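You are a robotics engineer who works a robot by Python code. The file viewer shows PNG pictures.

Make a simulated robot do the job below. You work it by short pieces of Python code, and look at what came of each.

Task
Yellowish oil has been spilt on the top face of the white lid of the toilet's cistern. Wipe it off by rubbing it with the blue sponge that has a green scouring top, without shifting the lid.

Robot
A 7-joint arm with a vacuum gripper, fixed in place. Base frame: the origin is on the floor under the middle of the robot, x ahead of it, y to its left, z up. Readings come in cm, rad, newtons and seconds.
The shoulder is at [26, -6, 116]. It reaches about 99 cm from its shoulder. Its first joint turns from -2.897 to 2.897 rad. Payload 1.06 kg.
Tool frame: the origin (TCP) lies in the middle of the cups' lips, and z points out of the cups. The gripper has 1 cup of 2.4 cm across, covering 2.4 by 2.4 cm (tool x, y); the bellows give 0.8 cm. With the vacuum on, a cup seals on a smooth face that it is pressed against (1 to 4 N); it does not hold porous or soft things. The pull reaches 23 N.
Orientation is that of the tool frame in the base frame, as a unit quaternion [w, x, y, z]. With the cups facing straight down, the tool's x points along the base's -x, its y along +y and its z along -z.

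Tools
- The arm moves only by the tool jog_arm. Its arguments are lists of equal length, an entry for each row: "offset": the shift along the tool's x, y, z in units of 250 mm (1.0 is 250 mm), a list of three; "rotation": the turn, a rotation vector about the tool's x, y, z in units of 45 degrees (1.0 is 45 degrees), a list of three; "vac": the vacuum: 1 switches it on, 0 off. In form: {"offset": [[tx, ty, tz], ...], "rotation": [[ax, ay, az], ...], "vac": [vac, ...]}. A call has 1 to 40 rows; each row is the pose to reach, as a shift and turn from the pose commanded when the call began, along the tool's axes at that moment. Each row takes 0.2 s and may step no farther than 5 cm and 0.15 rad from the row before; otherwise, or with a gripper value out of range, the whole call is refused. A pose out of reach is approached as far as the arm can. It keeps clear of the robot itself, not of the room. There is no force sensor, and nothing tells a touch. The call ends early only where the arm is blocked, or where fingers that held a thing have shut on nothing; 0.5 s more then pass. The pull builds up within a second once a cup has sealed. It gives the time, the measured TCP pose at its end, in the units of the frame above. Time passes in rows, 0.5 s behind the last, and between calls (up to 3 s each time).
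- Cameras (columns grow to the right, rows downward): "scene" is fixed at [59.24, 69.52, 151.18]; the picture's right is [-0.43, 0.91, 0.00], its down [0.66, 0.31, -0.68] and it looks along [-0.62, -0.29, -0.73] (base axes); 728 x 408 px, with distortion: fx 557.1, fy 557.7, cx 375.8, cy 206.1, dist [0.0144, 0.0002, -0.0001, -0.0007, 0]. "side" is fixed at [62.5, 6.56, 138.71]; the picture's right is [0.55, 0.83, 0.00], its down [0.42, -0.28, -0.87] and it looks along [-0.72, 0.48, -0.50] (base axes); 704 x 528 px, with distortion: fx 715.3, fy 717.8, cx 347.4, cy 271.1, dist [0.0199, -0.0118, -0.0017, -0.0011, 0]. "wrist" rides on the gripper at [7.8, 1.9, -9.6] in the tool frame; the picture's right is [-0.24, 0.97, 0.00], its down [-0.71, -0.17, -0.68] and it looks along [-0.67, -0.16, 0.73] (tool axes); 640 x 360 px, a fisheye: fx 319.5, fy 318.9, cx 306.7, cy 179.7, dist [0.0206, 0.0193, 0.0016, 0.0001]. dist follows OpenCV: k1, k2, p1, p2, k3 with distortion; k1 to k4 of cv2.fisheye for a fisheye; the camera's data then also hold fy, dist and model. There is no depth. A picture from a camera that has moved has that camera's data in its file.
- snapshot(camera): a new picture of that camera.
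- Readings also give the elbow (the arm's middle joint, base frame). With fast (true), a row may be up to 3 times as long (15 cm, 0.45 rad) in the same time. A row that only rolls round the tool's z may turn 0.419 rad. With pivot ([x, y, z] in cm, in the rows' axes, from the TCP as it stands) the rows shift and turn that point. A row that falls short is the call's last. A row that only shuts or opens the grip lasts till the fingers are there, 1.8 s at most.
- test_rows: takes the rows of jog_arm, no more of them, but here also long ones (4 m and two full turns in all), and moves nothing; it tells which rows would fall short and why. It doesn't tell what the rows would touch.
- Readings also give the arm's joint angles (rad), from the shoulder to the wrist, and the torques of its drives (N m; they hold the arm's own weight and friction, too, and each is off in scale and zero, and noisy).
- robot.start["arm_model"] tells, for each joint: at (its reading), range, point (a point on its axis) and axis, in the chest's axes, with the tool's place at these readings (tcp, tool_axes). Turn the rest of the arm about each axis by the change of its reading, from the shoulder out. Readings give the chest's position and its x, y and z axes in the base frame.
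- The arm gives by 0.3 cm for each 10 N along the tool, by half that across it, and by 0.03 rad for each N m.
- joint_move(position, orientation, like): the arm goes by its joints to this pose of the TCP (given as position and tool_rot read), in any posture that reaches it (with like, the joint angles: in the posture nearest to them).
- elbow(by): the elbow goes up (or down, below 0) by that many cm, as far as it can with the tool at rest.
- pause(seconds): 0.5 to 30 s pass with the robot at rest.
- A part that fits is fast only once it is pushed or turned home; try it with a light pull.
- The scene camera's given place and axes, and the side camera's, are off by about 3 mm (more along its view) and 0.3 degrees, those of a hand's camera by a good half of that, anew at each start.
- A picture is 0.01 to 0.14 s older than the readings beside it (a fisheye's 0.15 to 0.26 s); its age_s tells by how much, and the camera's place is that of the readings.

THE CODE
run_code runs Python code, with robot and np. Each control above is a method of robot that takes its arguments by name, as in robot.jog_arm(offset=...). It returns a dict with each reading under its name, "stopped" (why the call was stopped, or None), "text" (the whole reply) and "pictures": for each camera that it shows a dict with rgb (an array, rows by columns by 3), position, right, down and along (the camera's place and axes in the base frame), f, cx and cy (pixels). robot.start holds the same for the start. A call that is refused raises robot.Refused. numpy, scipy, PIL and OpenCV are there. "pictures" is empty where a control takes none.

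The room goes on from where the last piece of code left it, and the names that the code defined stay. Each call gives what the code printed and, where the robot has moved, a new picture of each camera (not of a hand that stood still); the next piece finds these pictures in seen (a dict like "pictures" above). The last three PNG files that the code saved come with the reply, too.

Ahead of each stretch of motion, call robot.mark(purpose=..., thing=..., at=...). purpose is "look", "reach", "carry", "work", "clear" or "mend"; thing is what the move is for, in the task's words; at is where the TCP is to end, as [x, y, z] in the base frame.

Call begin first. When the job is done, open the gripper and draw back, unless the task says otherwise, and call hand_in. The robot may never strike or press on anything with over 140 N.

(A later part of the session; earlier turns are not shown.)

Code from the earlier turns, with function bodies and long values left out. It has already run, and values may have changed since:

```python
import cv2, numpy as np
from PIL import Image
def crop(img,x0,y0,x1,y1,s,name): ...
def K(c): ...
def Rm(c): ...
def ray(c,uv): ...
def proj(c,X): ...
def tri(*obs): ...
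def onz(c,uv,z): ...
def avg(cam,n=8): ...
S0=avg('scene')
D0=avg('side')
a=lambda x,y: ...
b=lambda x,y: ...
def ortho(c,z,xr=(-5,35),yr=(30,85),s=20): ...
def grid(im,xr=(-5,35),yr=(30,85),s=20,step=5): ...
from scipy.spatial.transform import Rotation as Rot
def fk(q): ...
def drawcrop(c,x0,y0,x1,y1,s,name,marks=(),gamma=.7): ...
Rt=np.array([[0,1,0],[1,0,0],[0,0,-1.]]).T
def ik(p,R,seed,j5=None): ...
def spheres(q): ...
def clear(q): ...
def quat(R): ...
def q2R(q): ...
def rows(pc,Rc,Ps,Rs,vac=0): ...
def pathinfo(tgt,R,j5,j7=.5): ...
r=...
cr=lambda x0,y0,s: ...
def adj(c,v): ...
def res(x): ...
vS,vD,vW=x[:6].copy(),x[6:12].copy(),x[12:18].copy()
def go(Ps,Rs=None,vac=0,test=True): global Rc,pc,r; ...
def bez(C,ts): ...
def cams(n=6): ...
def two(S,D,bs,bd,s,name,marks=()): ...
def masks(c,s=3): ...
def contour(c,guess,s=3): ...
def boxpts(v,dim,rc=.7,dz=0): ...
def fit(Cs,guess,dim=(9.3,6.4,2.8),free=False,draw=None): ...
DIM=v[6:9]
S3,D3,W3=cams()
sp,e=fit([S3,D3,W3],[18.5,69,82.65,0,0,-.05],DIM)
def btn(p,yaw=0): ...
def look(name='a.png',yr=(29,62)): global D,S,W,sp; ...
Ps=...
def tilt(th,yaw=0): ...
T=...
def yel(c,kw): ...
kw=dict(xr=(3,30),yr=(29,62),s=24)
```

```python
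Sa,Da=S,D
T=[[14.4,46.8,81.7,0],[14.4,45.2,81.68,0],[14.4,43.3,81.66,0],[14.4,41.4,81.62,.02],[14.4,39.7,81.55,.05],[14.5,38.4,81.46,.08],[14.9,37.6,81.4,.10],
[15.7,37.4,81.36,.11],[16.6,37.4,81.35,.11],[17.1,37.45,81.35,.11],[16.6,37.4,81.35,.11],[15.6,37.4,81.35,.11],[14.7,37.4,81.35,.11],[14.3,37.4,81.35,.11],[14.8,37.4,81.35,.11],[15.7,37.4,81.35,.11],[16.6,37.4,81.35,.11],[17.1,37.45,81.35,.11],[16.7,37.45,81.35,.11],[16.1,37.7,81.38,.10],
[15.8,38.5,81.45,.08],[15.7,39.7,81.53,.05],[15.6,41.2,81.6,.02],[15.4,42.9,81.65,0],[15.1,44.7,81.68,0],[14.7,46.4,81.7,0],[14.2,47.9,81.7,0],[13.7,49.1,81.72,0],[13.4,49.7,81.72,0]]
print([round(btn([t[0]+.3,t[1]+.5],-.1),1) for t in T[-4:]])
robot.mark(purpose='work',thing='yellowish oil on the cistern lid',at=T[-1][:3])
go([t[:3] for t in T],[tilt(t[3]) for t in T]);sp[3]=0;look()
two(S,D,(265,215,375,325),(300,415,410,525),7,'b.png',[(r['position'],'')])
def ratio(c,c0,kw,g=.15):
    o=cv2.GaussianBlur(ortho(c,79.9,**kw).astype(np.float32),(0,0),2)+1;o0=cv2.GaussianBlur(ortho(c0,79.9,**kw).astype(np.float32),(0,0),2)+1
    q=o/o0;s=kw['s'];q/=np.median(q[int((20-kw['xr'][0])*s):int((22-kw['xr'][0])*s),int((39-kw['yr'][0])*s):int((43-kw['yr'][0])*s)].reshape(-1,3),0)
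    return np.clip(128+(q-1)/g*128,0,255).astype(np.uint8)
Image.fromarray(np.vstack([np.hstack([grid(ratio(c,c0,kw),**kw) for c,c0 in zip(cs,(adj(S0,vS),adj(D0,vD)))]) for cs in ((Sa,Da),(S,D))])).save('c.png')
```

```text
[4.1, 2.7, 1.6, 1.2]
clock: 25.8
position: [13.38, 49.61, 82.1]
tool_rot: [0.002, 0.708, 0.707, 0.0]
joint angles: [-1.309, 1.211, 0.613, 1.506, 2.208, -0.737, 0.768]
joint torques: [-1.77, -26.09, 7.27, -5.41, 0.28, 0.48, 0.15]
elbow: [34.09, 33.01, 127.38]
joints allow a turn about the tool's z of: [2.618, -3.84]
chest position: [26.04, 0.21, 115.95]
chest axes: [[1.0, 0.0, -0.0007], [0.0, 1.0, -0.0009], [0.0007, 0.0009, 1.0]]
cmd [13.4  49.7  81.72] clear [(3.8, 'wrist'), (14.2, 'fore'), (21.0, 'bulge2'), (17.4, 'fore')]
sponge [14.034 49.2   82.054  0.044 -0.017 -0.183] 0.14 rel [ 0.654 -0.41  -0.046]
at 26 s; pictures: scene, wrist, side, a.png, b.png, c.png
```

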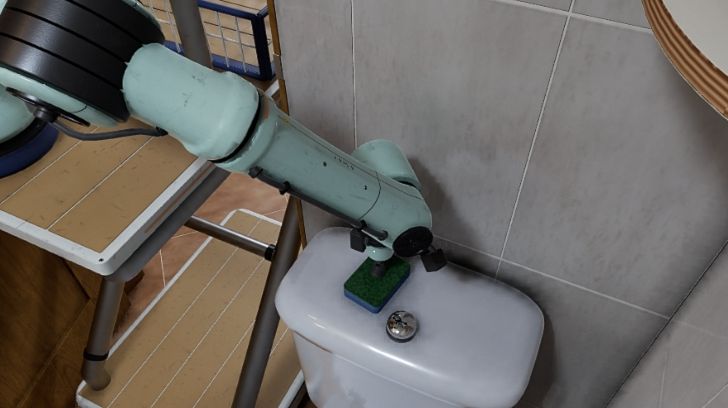

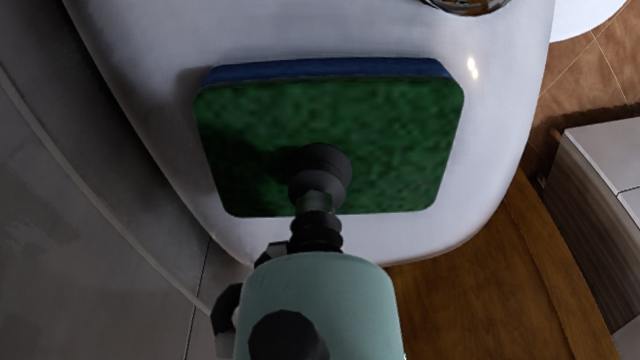

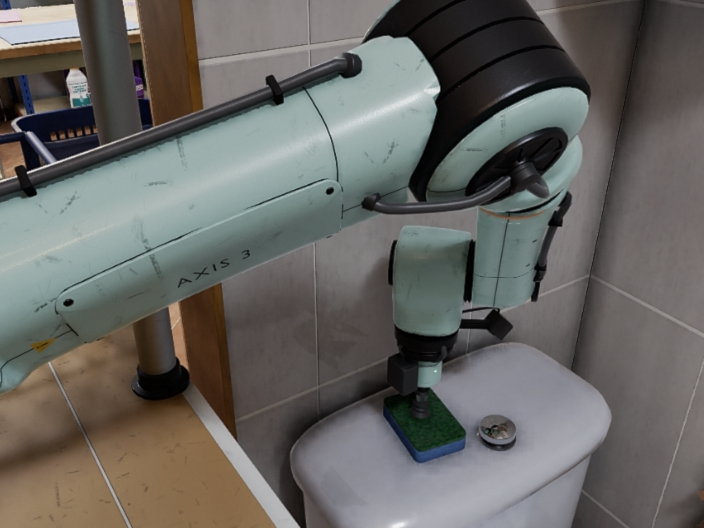

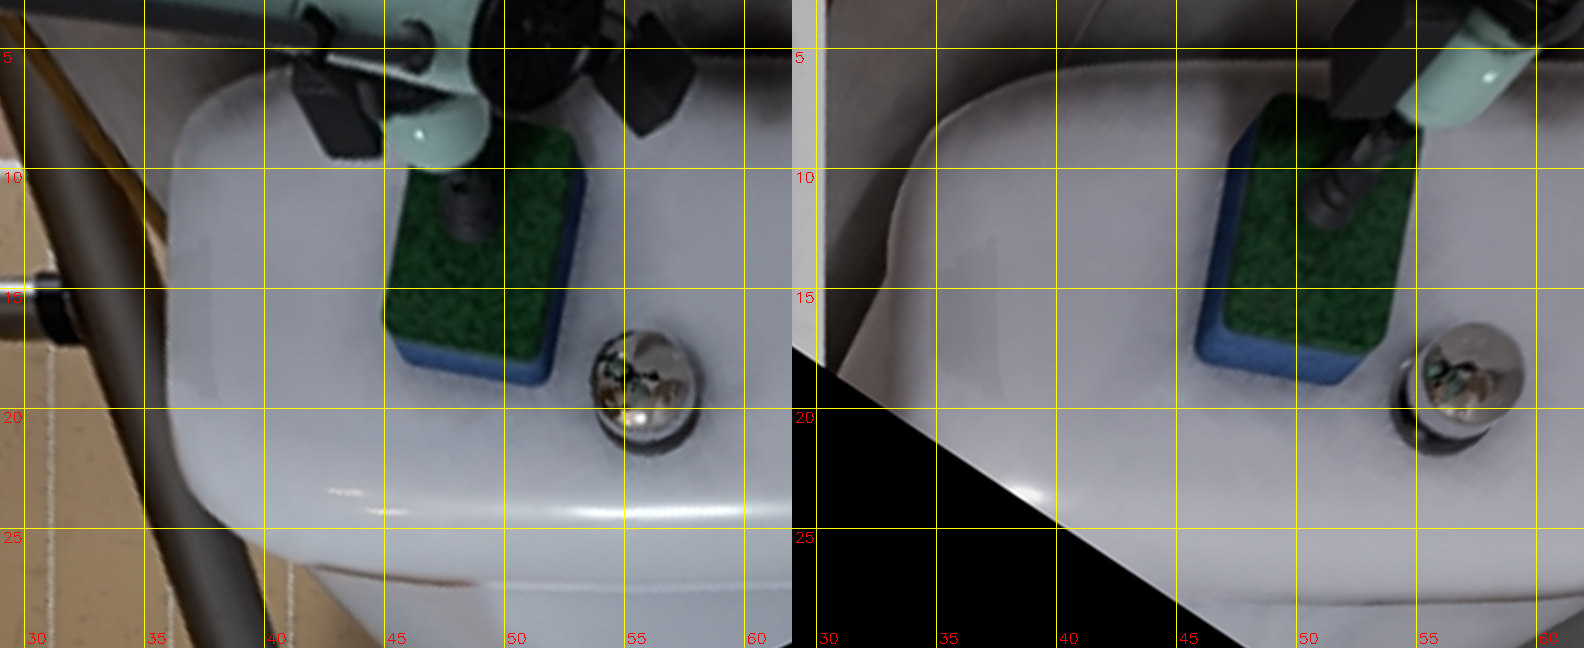

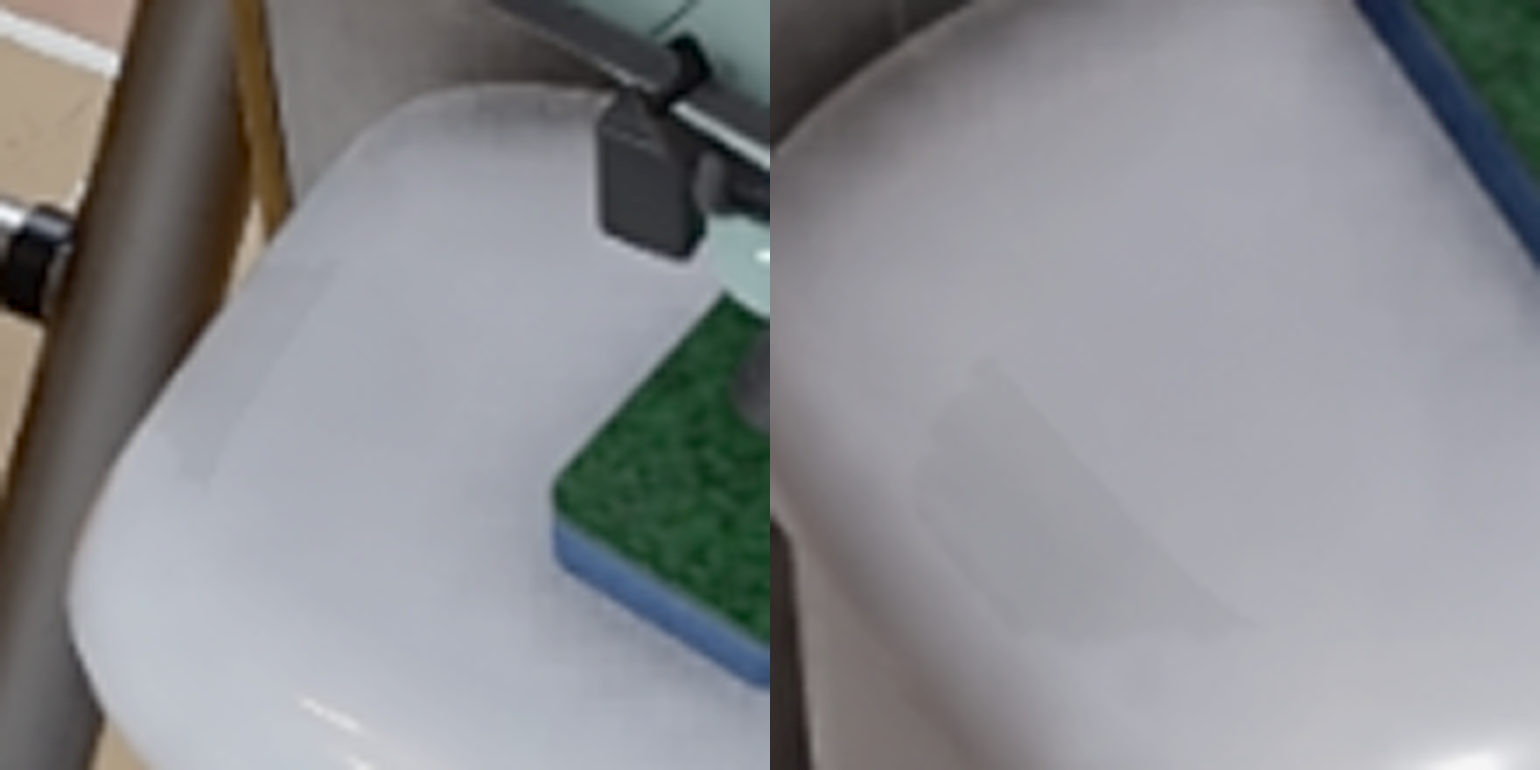

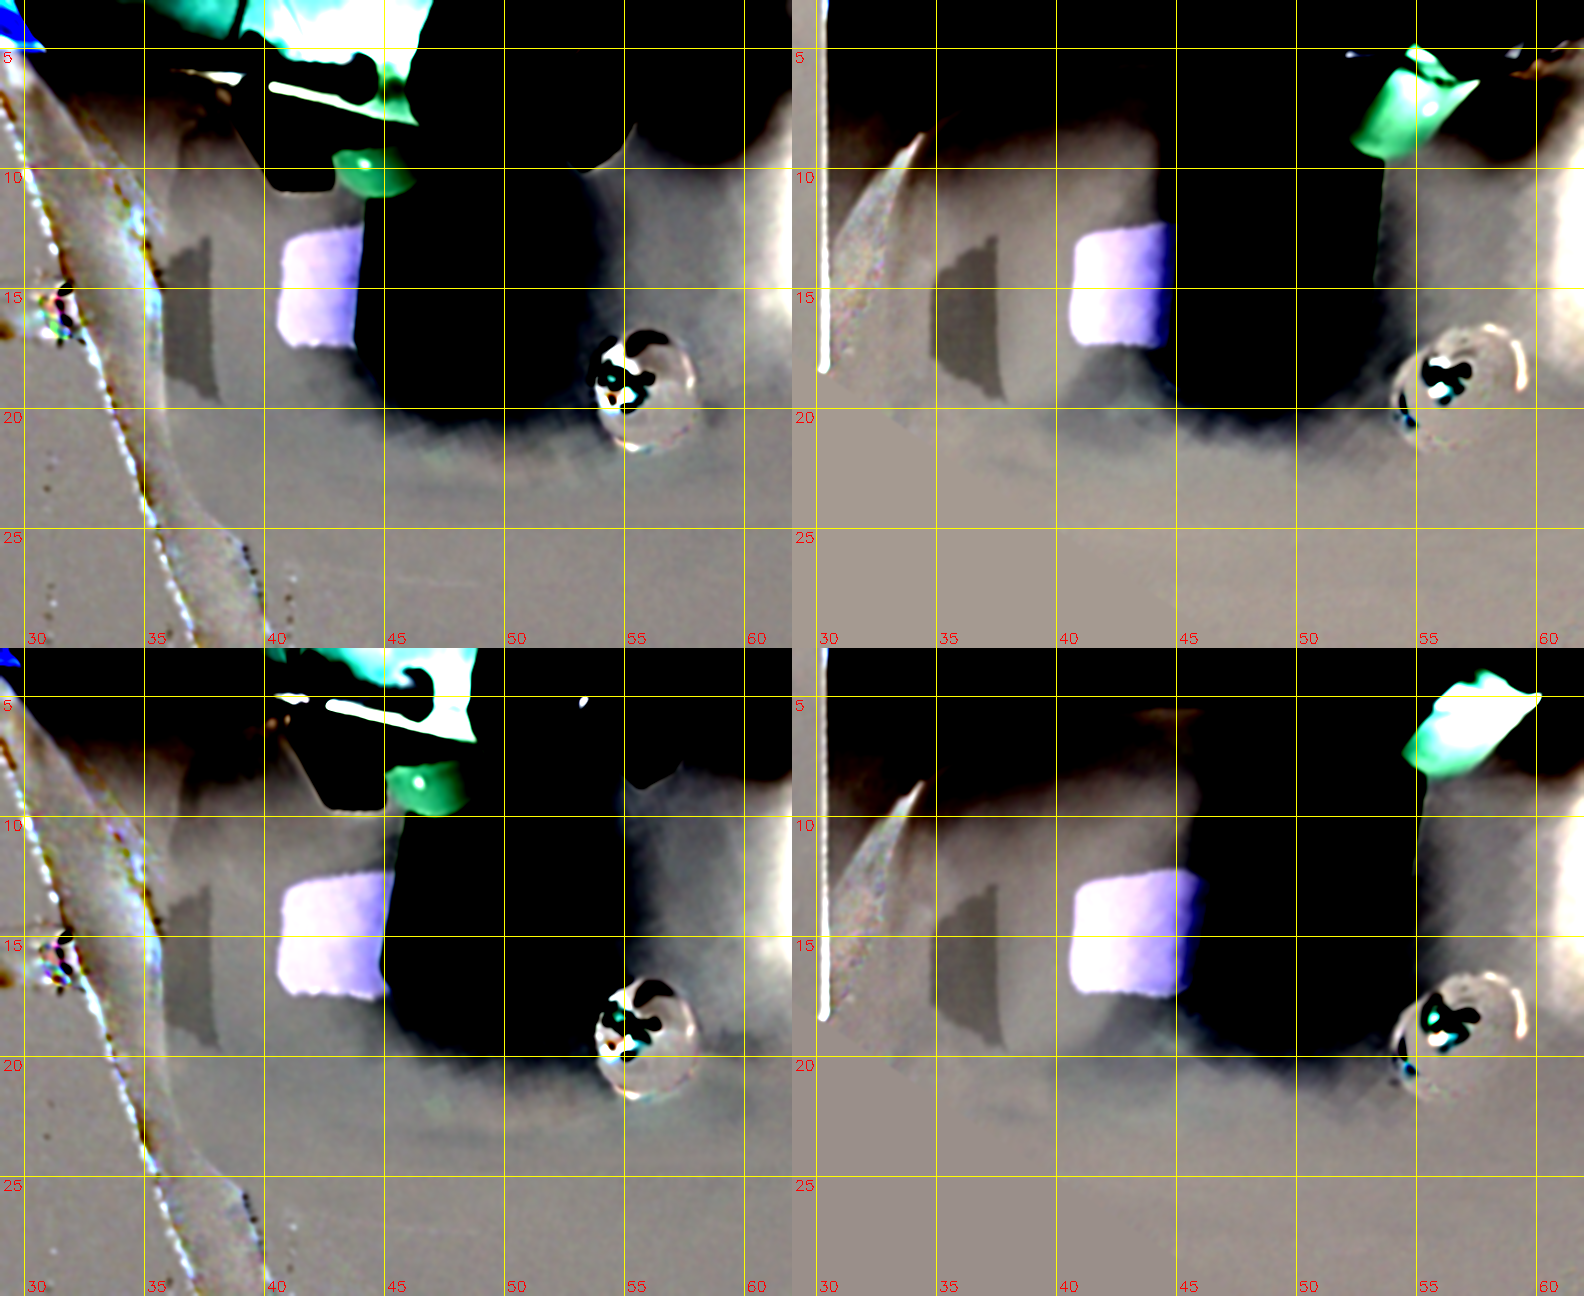

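```python
Sb,Db=adj(avg('scene',16),vS),adj(avg('side',16),vD)
D0a=adj(D0,vD);S0a=adj(S0,vS)
kz=dict(xr=(9,24),yr=(32,48),s=30)
def film(c,c0=D0a):
    o=ortho(c,79.9,**kz).astype(float)+.5;o0=ortho(c0,79.9,**kz).astype(float)+.5
    L=np.log(o/o0);xs=np.arange(9,24,1/30)[:L.shape[0]];ys=np.arange(32,48,1/30)[:L.shape[1]];Y,X=np.meshgrid(ys,xs)
    bg=(X>11.5)&(X<21)&(Y>33.9)&(Y<39.8)&~((X>12.4)&(X<20.2)&(Y>34.5)&(Y<38.4))&(X-20<(Y-33.5)*.6)
    B=np.stack([np.ones_like(X),X-16,Y-37,(X-16)**2,(X-16)*(Y-37),(Y-37)**2],-1)
    co=np.linalg.lstsq(B[bg],L[bg],rcond=None)[0];Rr=L-B@co
    return Rr,X,Y
ims=[]
for n,c in(('t9',D3),('t20',Da),('t26',Db)):
    Rr,X,Y=film(c)
    print(n)
    for (x0,x1,y0,y1) in((16.2,17,37,37.4),(15,17.5,35.1,35.6),(15,17.5,36,36.5),(13.8,14.5,36,37.2),(18,18.7,36.3,37.3)):
        print('  ',(x0,x1,y0,y1),(100*Rr[(X>x0)&(X<x1)&(Y>y0)&(Y<y1)].mean(0)).round(1))
    ims.append(np.clip(160+cv2.GaussianBlur(Rr,(0,0),2)*1500,0,255).astype(np.uint8))
Image.fromarray(np.hstack(ims)).save('a.png')
```

```text
t9
   (16.2, 17, 37, 37.4) [-22.4 -21.4 -40.3]
   (15, 17.5, 35.1, 35.6) [1.1 1.5 2. ]
   (15, 17.5, 36, 36.5) [0.6 0.8 1.1]
   (13.8, 14.5, 36, 37.2) [0.6 1.1 2.2]
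   (18, 18.7, 36.3, 37.3) [-2.  -2.2 -2.3]
t20
   (16.2, 17, 37, 37.4) [-10.   -9.9 -10.5]
   (15, 17.5, 35.1, 35.6) [-9.  -8.8 -9. ]
   (15, 17.5, 36, 36.5) [-9.4 -9.3 -9. ]
   (13.8, 14.5, 36, 37.2) [-8.8 -8.7 -8.7]
   (18, 18.7, 36.3, 37.3) [-8.9 -8.7 -9.1]
t26
   (16.2, 17, 37, 37.4) [-7.6 -7.3 -8. ]
   (15, 17.5, 35.1, 35.6) [-6.7 -6.6 -6.5]
   (15, 17.5, 36, 36.5) [-6.7 -6.5 -6.8]
   (13.8, 14.5, 36, 37.2) [-6.4 -6.2 -6.6]
   (18, 18.7, 36.3, 37.3) [-6.3 -6.3 -6.5]
at 26 s; pictures: a.png
```

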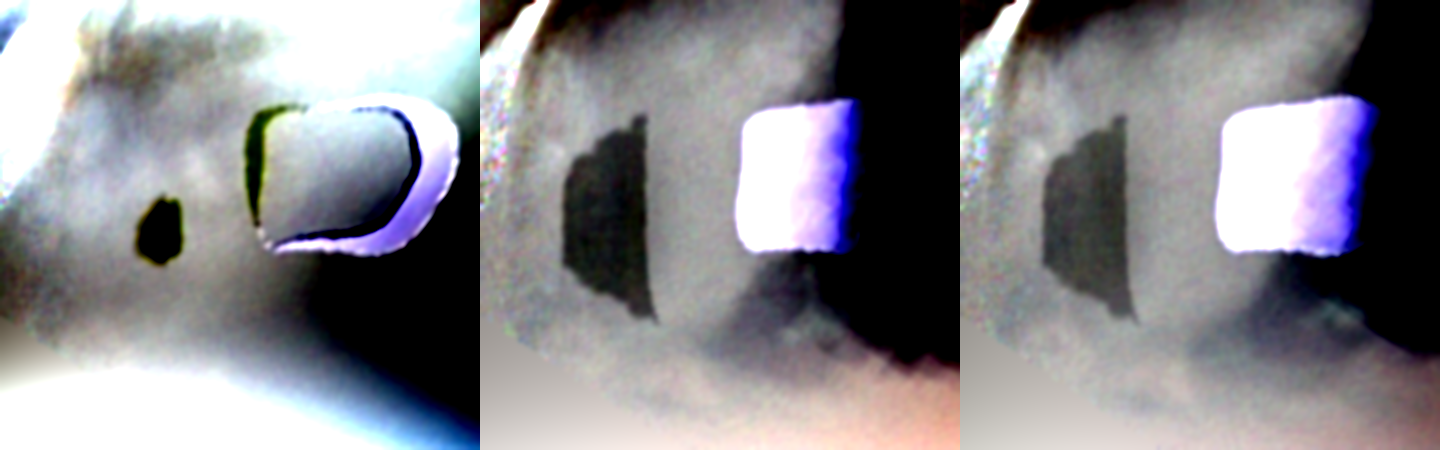

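```python
def ori(yaw,lean): return Rot.from_rotvec([0,lean,0]).as_matrix()@Rot.from_rotvec([0,0,yaw]).as_matrix()@Rt
T=[[13.05,49.95,81.74,.015,.005],[12.35,50.5,81.76,.045,.015],[11.65,51.2,81.78,.08,.025],[11.15,52.0,81.8,.11,.035],[10.95,52.7,81.8,.125,.04],[10.9,53.1,81.8,.13,.04]]
print([round(btn([t[0]+.68,t[1]-.35],-.183+t[3]),1) for t in T])
robot.mark(purpose='carry',thing='blue sponge with a green scouring top',at=T[-1][:3])
go([t[:3] for t in T],[ori(t[3],t[4]) for t in T]);sp[5]=-.06;look()
def filmrep(c):
    Rr,X,Y=film(c)
    for (x0,x1,y0,y1) in((16.2,17,37,37.4),(15,17.5,35.1,35.6),(15,17.5,36,36.5),(13.8,14.5,36,37.2),(18,18.7,36.3,37.3)):
        print('  ',(x0,x1,y0,y1),(100*Rr[(X>x0)&(X<x1)&(Y>y0)&(Y<y1)].mean(0)).round(1))
filmrep(adj(avg('side',16),vD))
```

```text
[1.9, 1.6, 1.4, 1.3, 1.2, 1.1]
clock: 27.4
position: [10.63, 52.94, 81.93]
tool_rot: [-0.012, 0.661, 0.75, -0.013]
joint angles: [-1.326, 1.285, 0.674, 1.363, 2.232, -0.808, 0.579]
joint torques: [-1.52, -28.12, 7.67, -5.46, 0.33, 0.3, 0.16]
elbow: [33.51, 33.78, 124.56]
joints allow a turn about the tool's z of: [2.793, -3.665]
chest position: [26.03, 0.22, 115.95]
chest axes: [[1.0, 0.0, -0.0007], [0.0, 1.0, -0.001], [0.0007, 0.001, 1.0]]
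cmd [10.9 53.1 81.8] clear [(2.1, 'wrist'), (14.5, 'fore'), (19.4, 'bulge2'), (18.5, 'fore')]
sponge [11.372 52.891 82.077  0.032 -0.006 -0.134] 0.19 rel [ 0.742 -0.049  0.147]
   (16.2, 17, 37, 37.4) [-6.6 -6.3 -7.1]
   (15, 17.5, 35.1, 35.6) [-5.5 -5.4 -5.6]
   (15, 17.5, 36, 36.5) [-5.7 -5.5 -5.6]
   (13.8, 14.5, 36, 37.2) [-4.3 -4.  -4.1]
   (18, 18.7, 36.3, 37.3) [-5.9 -5.9 -6.3]
at 27 s; pictures: scene, wrist, side, a.png
```

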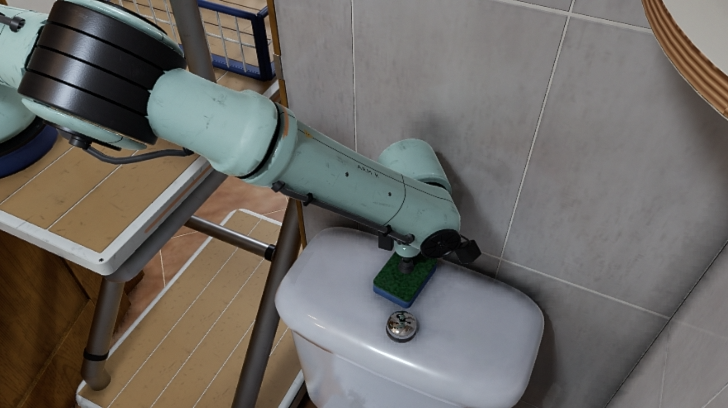

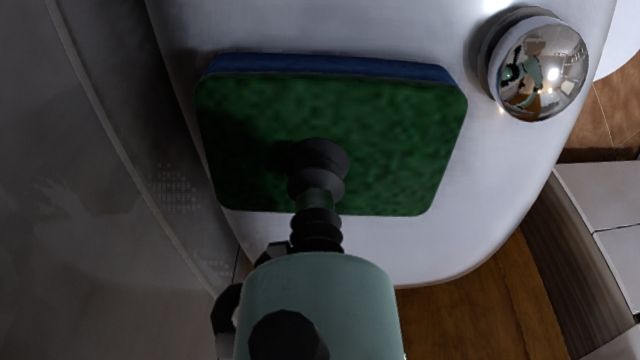

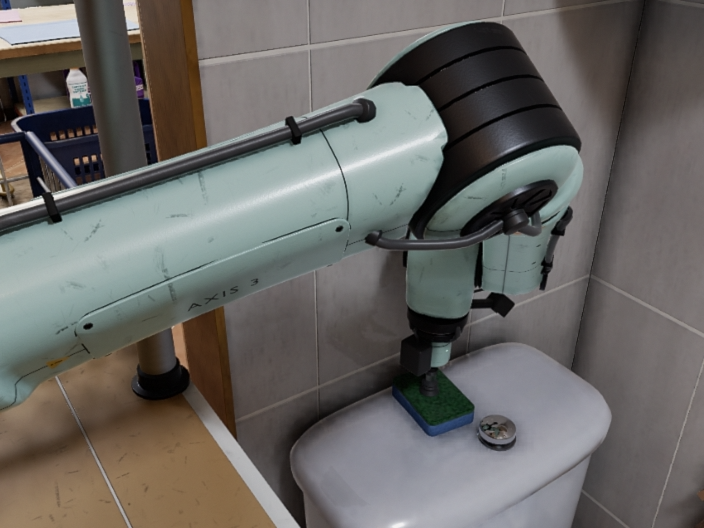

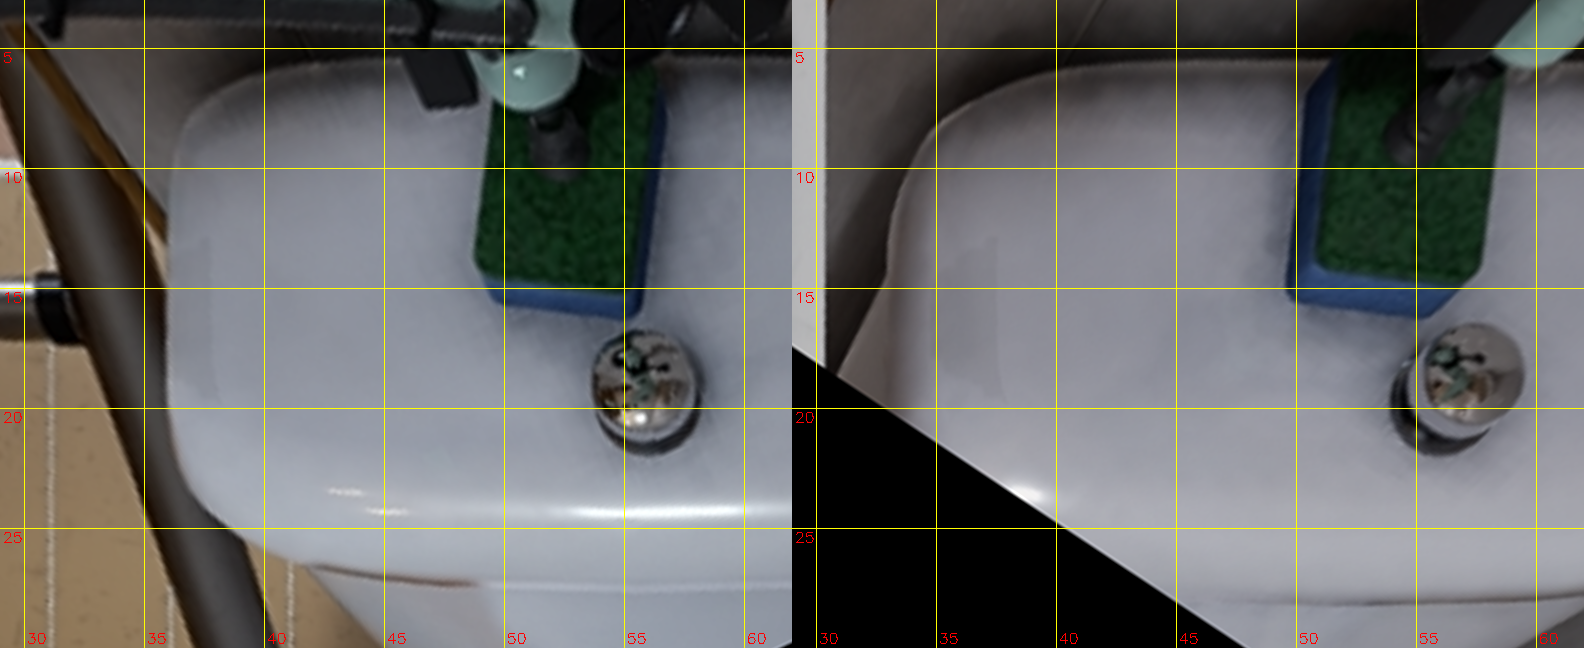

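```python
T=[[10.85,53.9,81.8,.13,.04],[10.8,55.6,81.8,.13,.04],[10.8,57.8,81.8,.13,.04],[10.9,60.0,81.8,.13,.04],[11.3,62.1,81.8,.13,.035],[12.0,64.0,81.8,.13,.025],[12.9,65.6,81.82,.13,.015],[13.6,66.7,81.85,.13,.005],[14.0,67.3,81.85,.13,0],[14.1,67.5,81.85,.13,0]]
print([round(btn([t[0]+.75,t[1]-.1],-.134),1) for t in T])
robot.mark(purpose='carry',thing='blue sponge with a green scouring top',at=T[-1][:3])
go([t[:3] for t in T],[ori(t[3],t[4]) for t in T]);look()
Dc=adj(avg('side',16),vD);filmrep(Dc)
```

```text
[0.8, 1.0, 1.3, 1.5, 2.0, 2.9, 3.9, 4.7, 5.3, 5.4]
clock: 29.7
position: [13.94, 67.34, 81.99]
tool_rot: [-0.001, 0.66, 0.751, 0.0]
joint angles: [-1.457, 1.536, 0.696, 0.611, 2.361, -1.145, 0.175]
joint torques: [-1.27, -31.63, 5.51, -7.25, 0.4, 0.25, 0.12]
elbow: [28.35, 35.33, 114.36]
joints allow a turn about the tool's z of: [2.967, -3.142]
chest position: [26.03, 0.23, 115.95]
chest axes: [[1.0, 0.0, -0.0007], [0.0, 1.0, -0.0012], [0.0007, 0.0012, 1.0]]
cmd [14.1  67.5  81.85] clear [(4.6, 'wrist'), (11.2, 'elbow'), (16.4, 'bulge2'), (9.9, 'elbow')]
sponge [14.516 67.067 82.16   0.007 -0.004 -0.121] 0.1 rel [ 0.576 -0.273  0.17 ]
   (16.2, 17, 37, 37.4) [-5.3 -5.1 -5.9]
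   (15, 17.5, 35.1, 35.6) [-5.  -4.6 -4.7]
   (15, 17.5, 36, 36.5) [-5.  -4.7 -4.8]
   (13.8, 14.5, 36, 37.2) [-1.3 -0.7 -0.5]
   (18, 18.7, 36.3, 37.3) [-6.9 -7.3 -7.3]
at 30 s; pictures: scene, wrist, side, a.png
```

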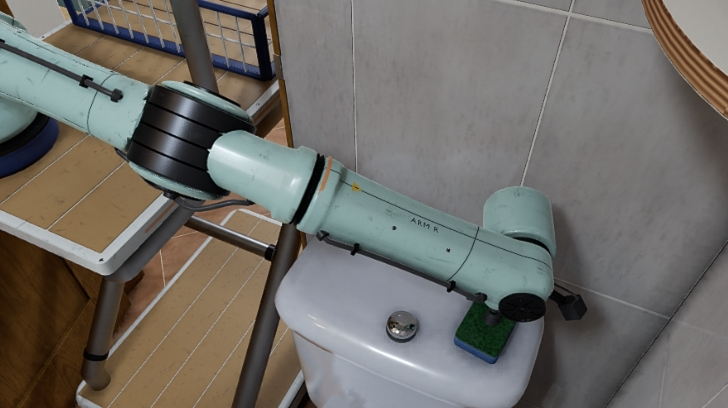

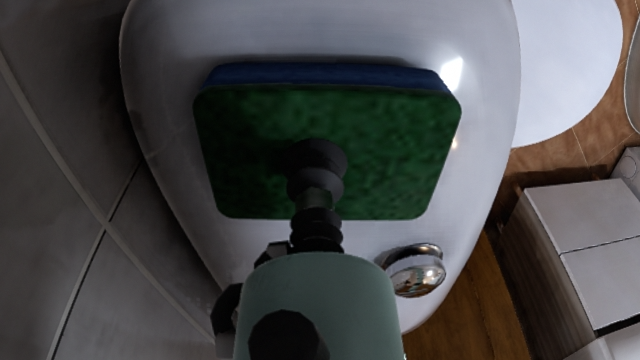

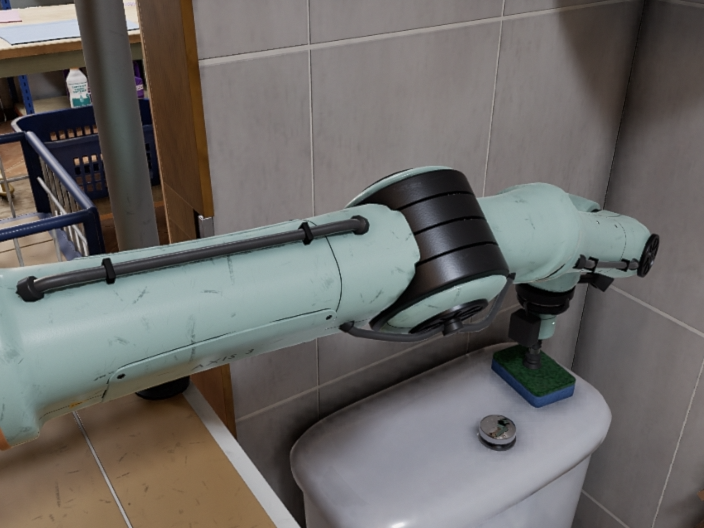

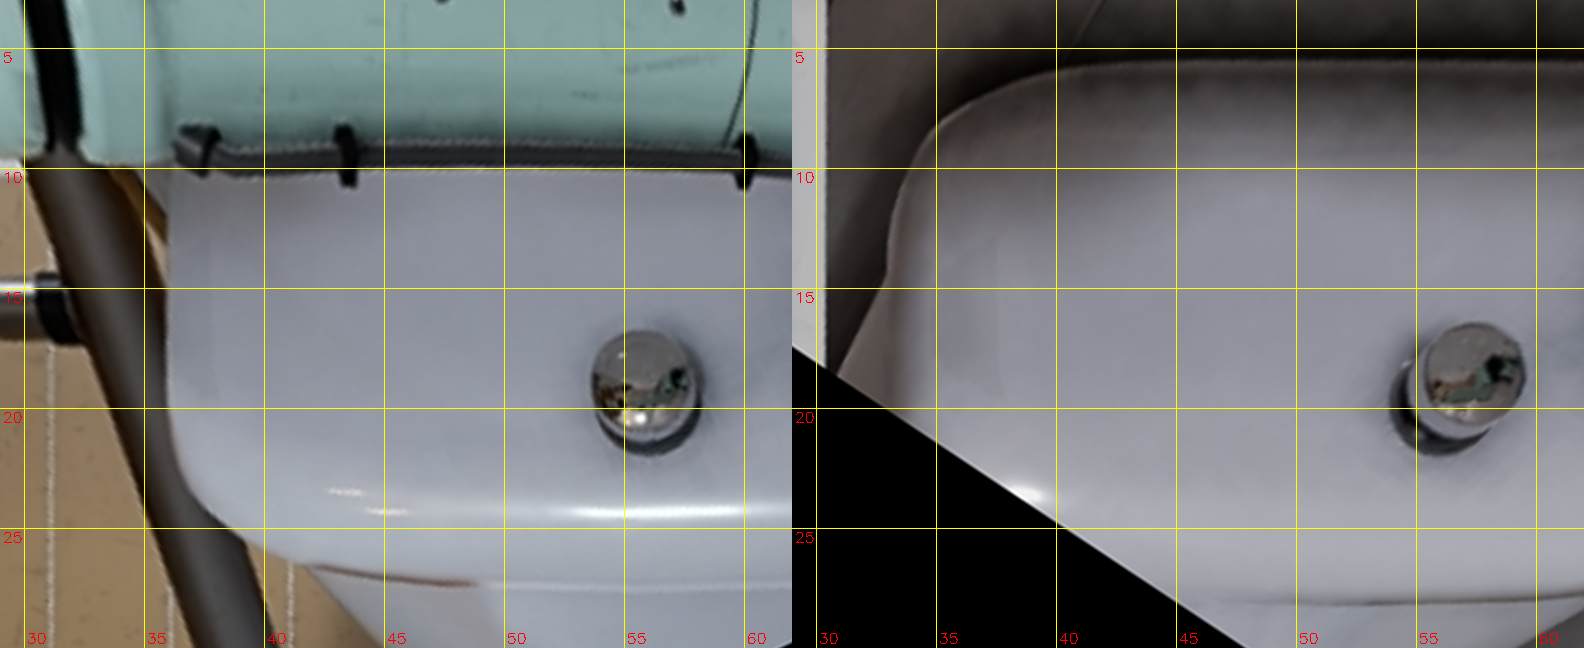

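```python
Ps=[[14.1,67.5,82.4],[14.1,67.5,83.5],[14.3,67.2,85.6],[14.9,66.1,88.5],[15.9,64.3,91.5],[17.0,62.3,94.0],[17.8,60.8,95.6],[18.1,60.2,96.2]]
robot.mark(purpose='clear',thing='blue sponge with a green scouring top',at=Ps[-1])
go(Ps)
S,D,W=cams(12)
print(fit([S,D],[14.5,67.1,82.65,0,0,-.12],DIM));filmrep(D)
kw=dict(xr=(2,32),yr=(29,77),s=16)
Image.fromarray(np.vstack([np.hstack([grid(ortho(c,79.96,**kw),**kw) for c in cs]) for cs in ((S0a,D0a),(S,D))])).save('a.png')
# lid shift: compare edges with the start
for n,c,c0,bx in(('scene far end',S,S0a,(515,330,550,400)),('scene near end',S,S0a,(268,275,300,325)),('side far end',D,D0a,(575,375,618,460)),('side near end',D,D0a,(283,420,315,490))):
    g=lambda c:cv2.cvtColor(c['rgb'][bx[1]:bx[3],bx[0]:bx[2]],cv2.COLOR_RGB2GRAY).astype(np.float32)
    print(n,cv2.findTransformECC(g(c0),g(c),np.eye(2,3,dtype=np.float32),cv2.MOTION_TRANSLATION)[1][:,2])
drawcrop(D,280,320,630,528,4,'b.png',gamma=.8)
```

```text
clock: 31.6
position: [17.94, 60.17, 96.17]
tool_rot: [-0.002, 0.66, 0.751, 0.001]
joint angles: [-1.227, 1.143, 0.759, 1.192, 2.356, -1.089, 0.333]
joint torques: [-1.52, -28.88, 8.04, -7.32, 0.59, 0.09, 0.05]
elbow: [36.6, 31.38, 130.42]
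joints allow a turn about the tool's z of: [2.793, -3.491]
chest position: [26.04, 0.23, 115.95]
chest axes: [[1.0, 0.0001, -0.0008], [-0.0001, 1.0, -0.0011], [0.0008, 0.0011, 1.0]]
cmd [18.1 60.2 96.2] clear [(8.5, 'wrist'), (16.4, 'fore'), (7.3, 'wrist'), (23.7, 'elbow')]
(array([14.556, 67.245, 82.575, -0.032, -0.011, -0.12 ]), np.float64(0.1650035443509867))
   (16.2, 17, 37, 37.4) [-5.5 -5.3 -5.9]
   (15, 17.5, 35.1, 35.6) [-3.9 -3.8 -3.6]
   (15, 17.5, 36, 36.5) [-4.3 -4.  -4.2]
   (13.8, 14.5, 36, 37.2) [-3.6 -3.5 -3.7]
   (18, 18.7, 36.3, 37.3) [-4.8 -4.6 -4.8]
scene far end [-0.271  2.096]
scene near end [-0.027  0.027]
side far end [0.453 0.275]
side near end [-0.586  1.276]
at 32 s; pictures: scene, wrist, side, a.png, b.png
```

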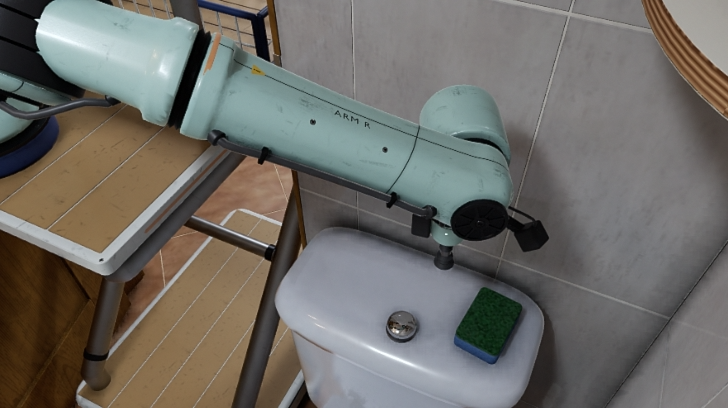

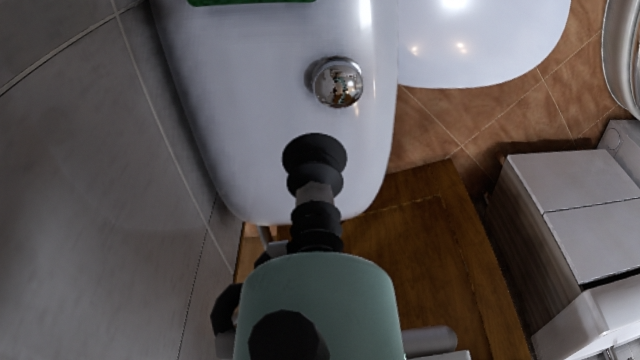

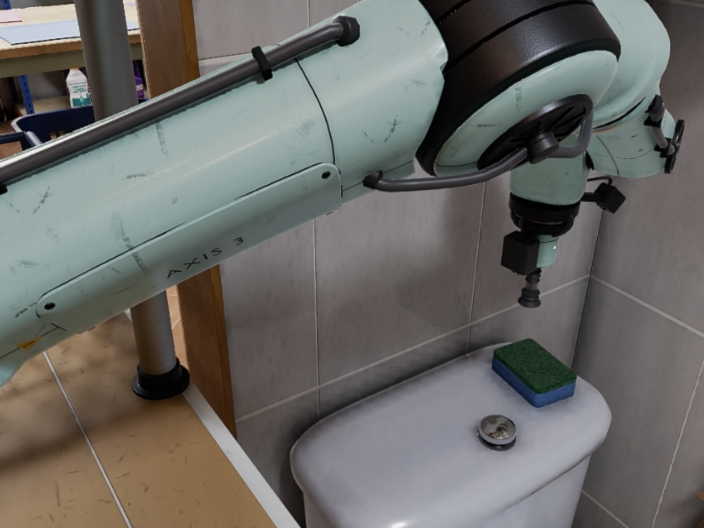

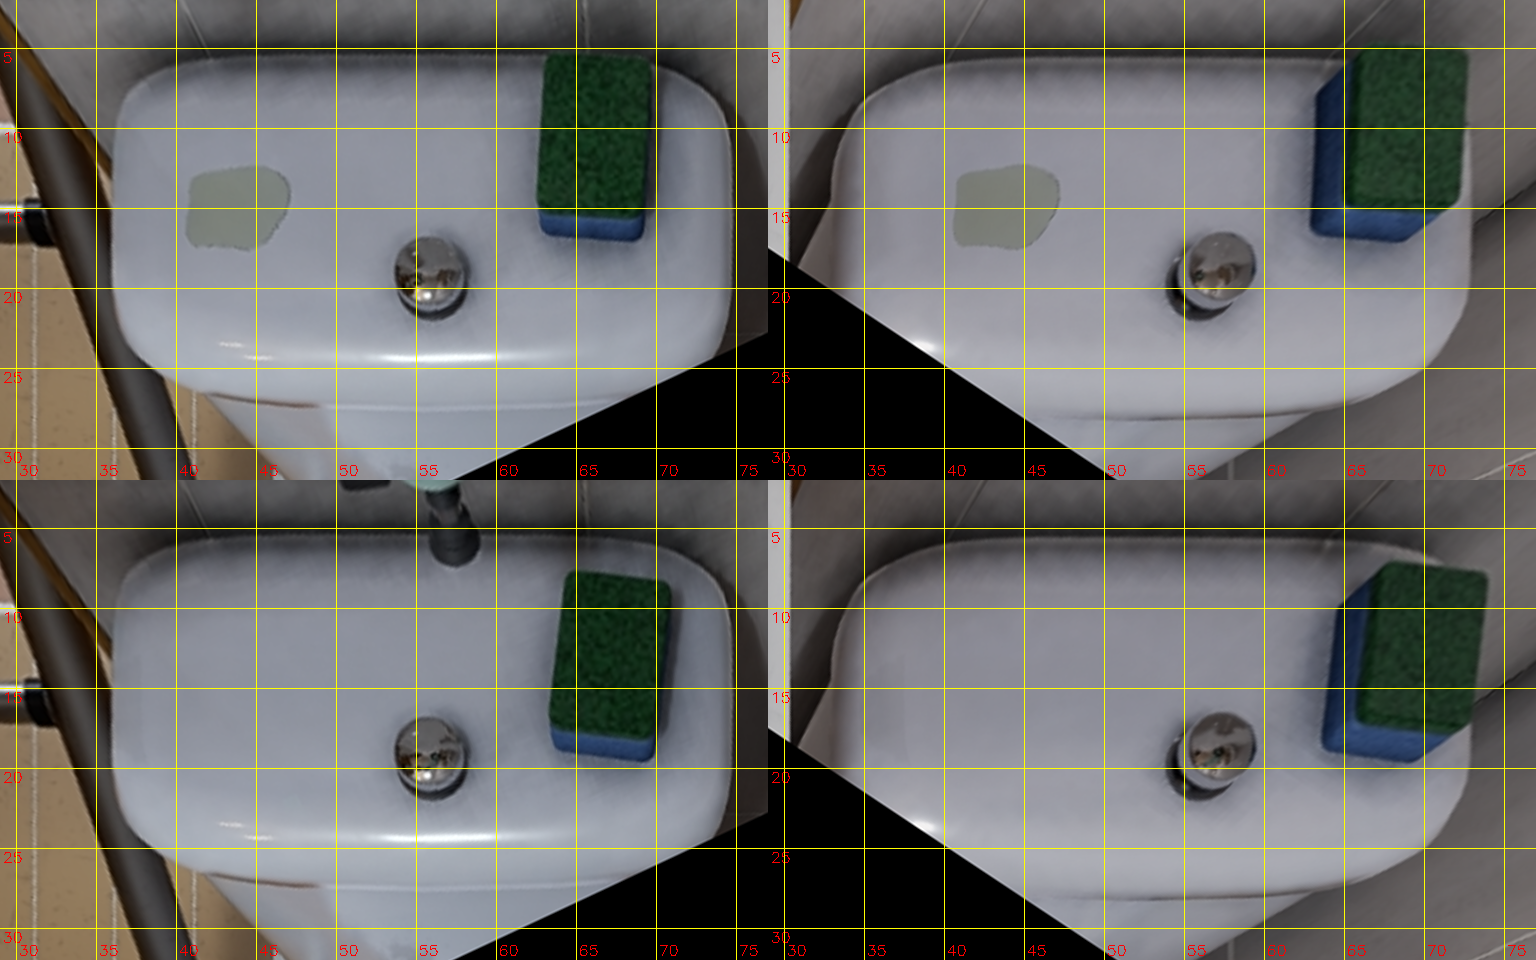

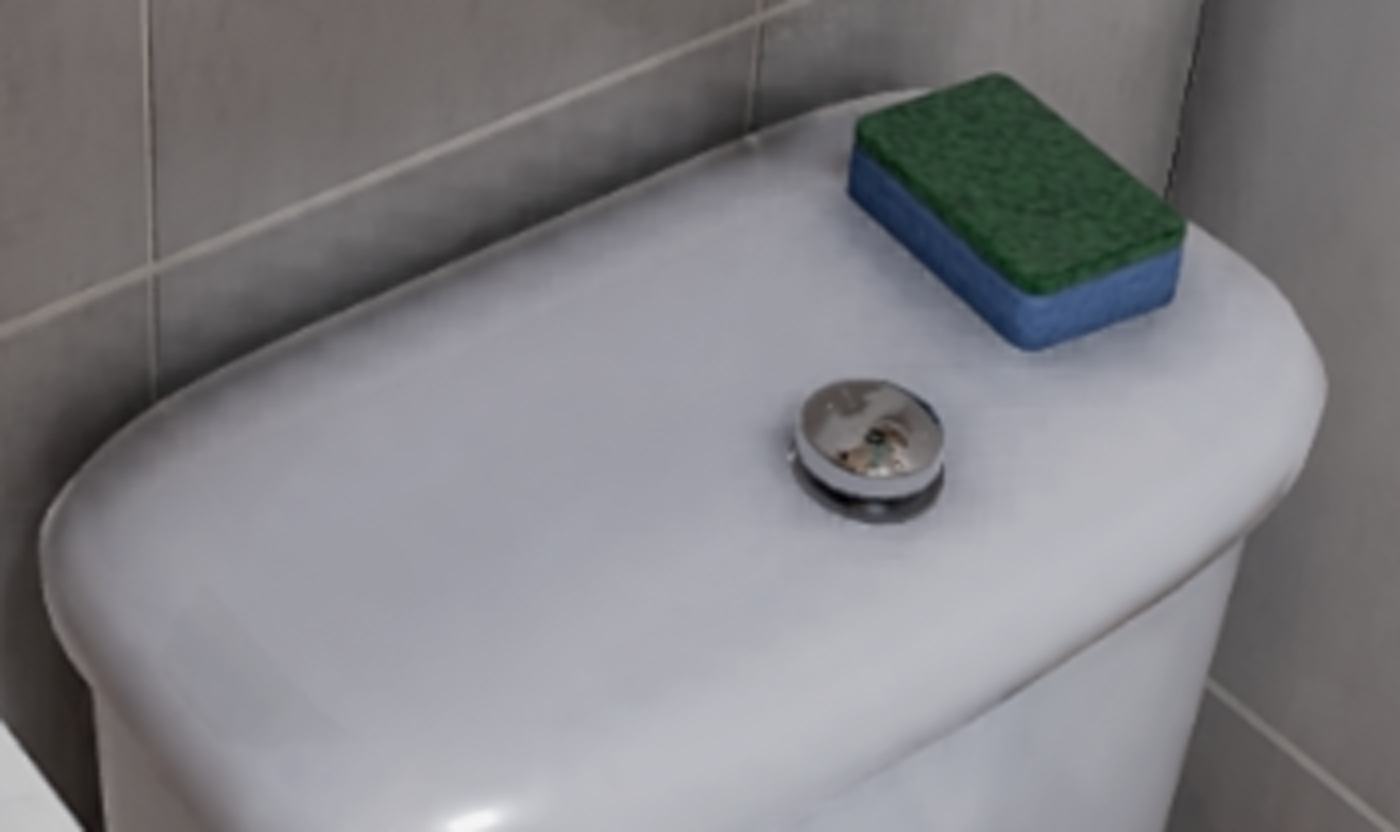

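Request:
hand_in()

```text
Handed in.
```

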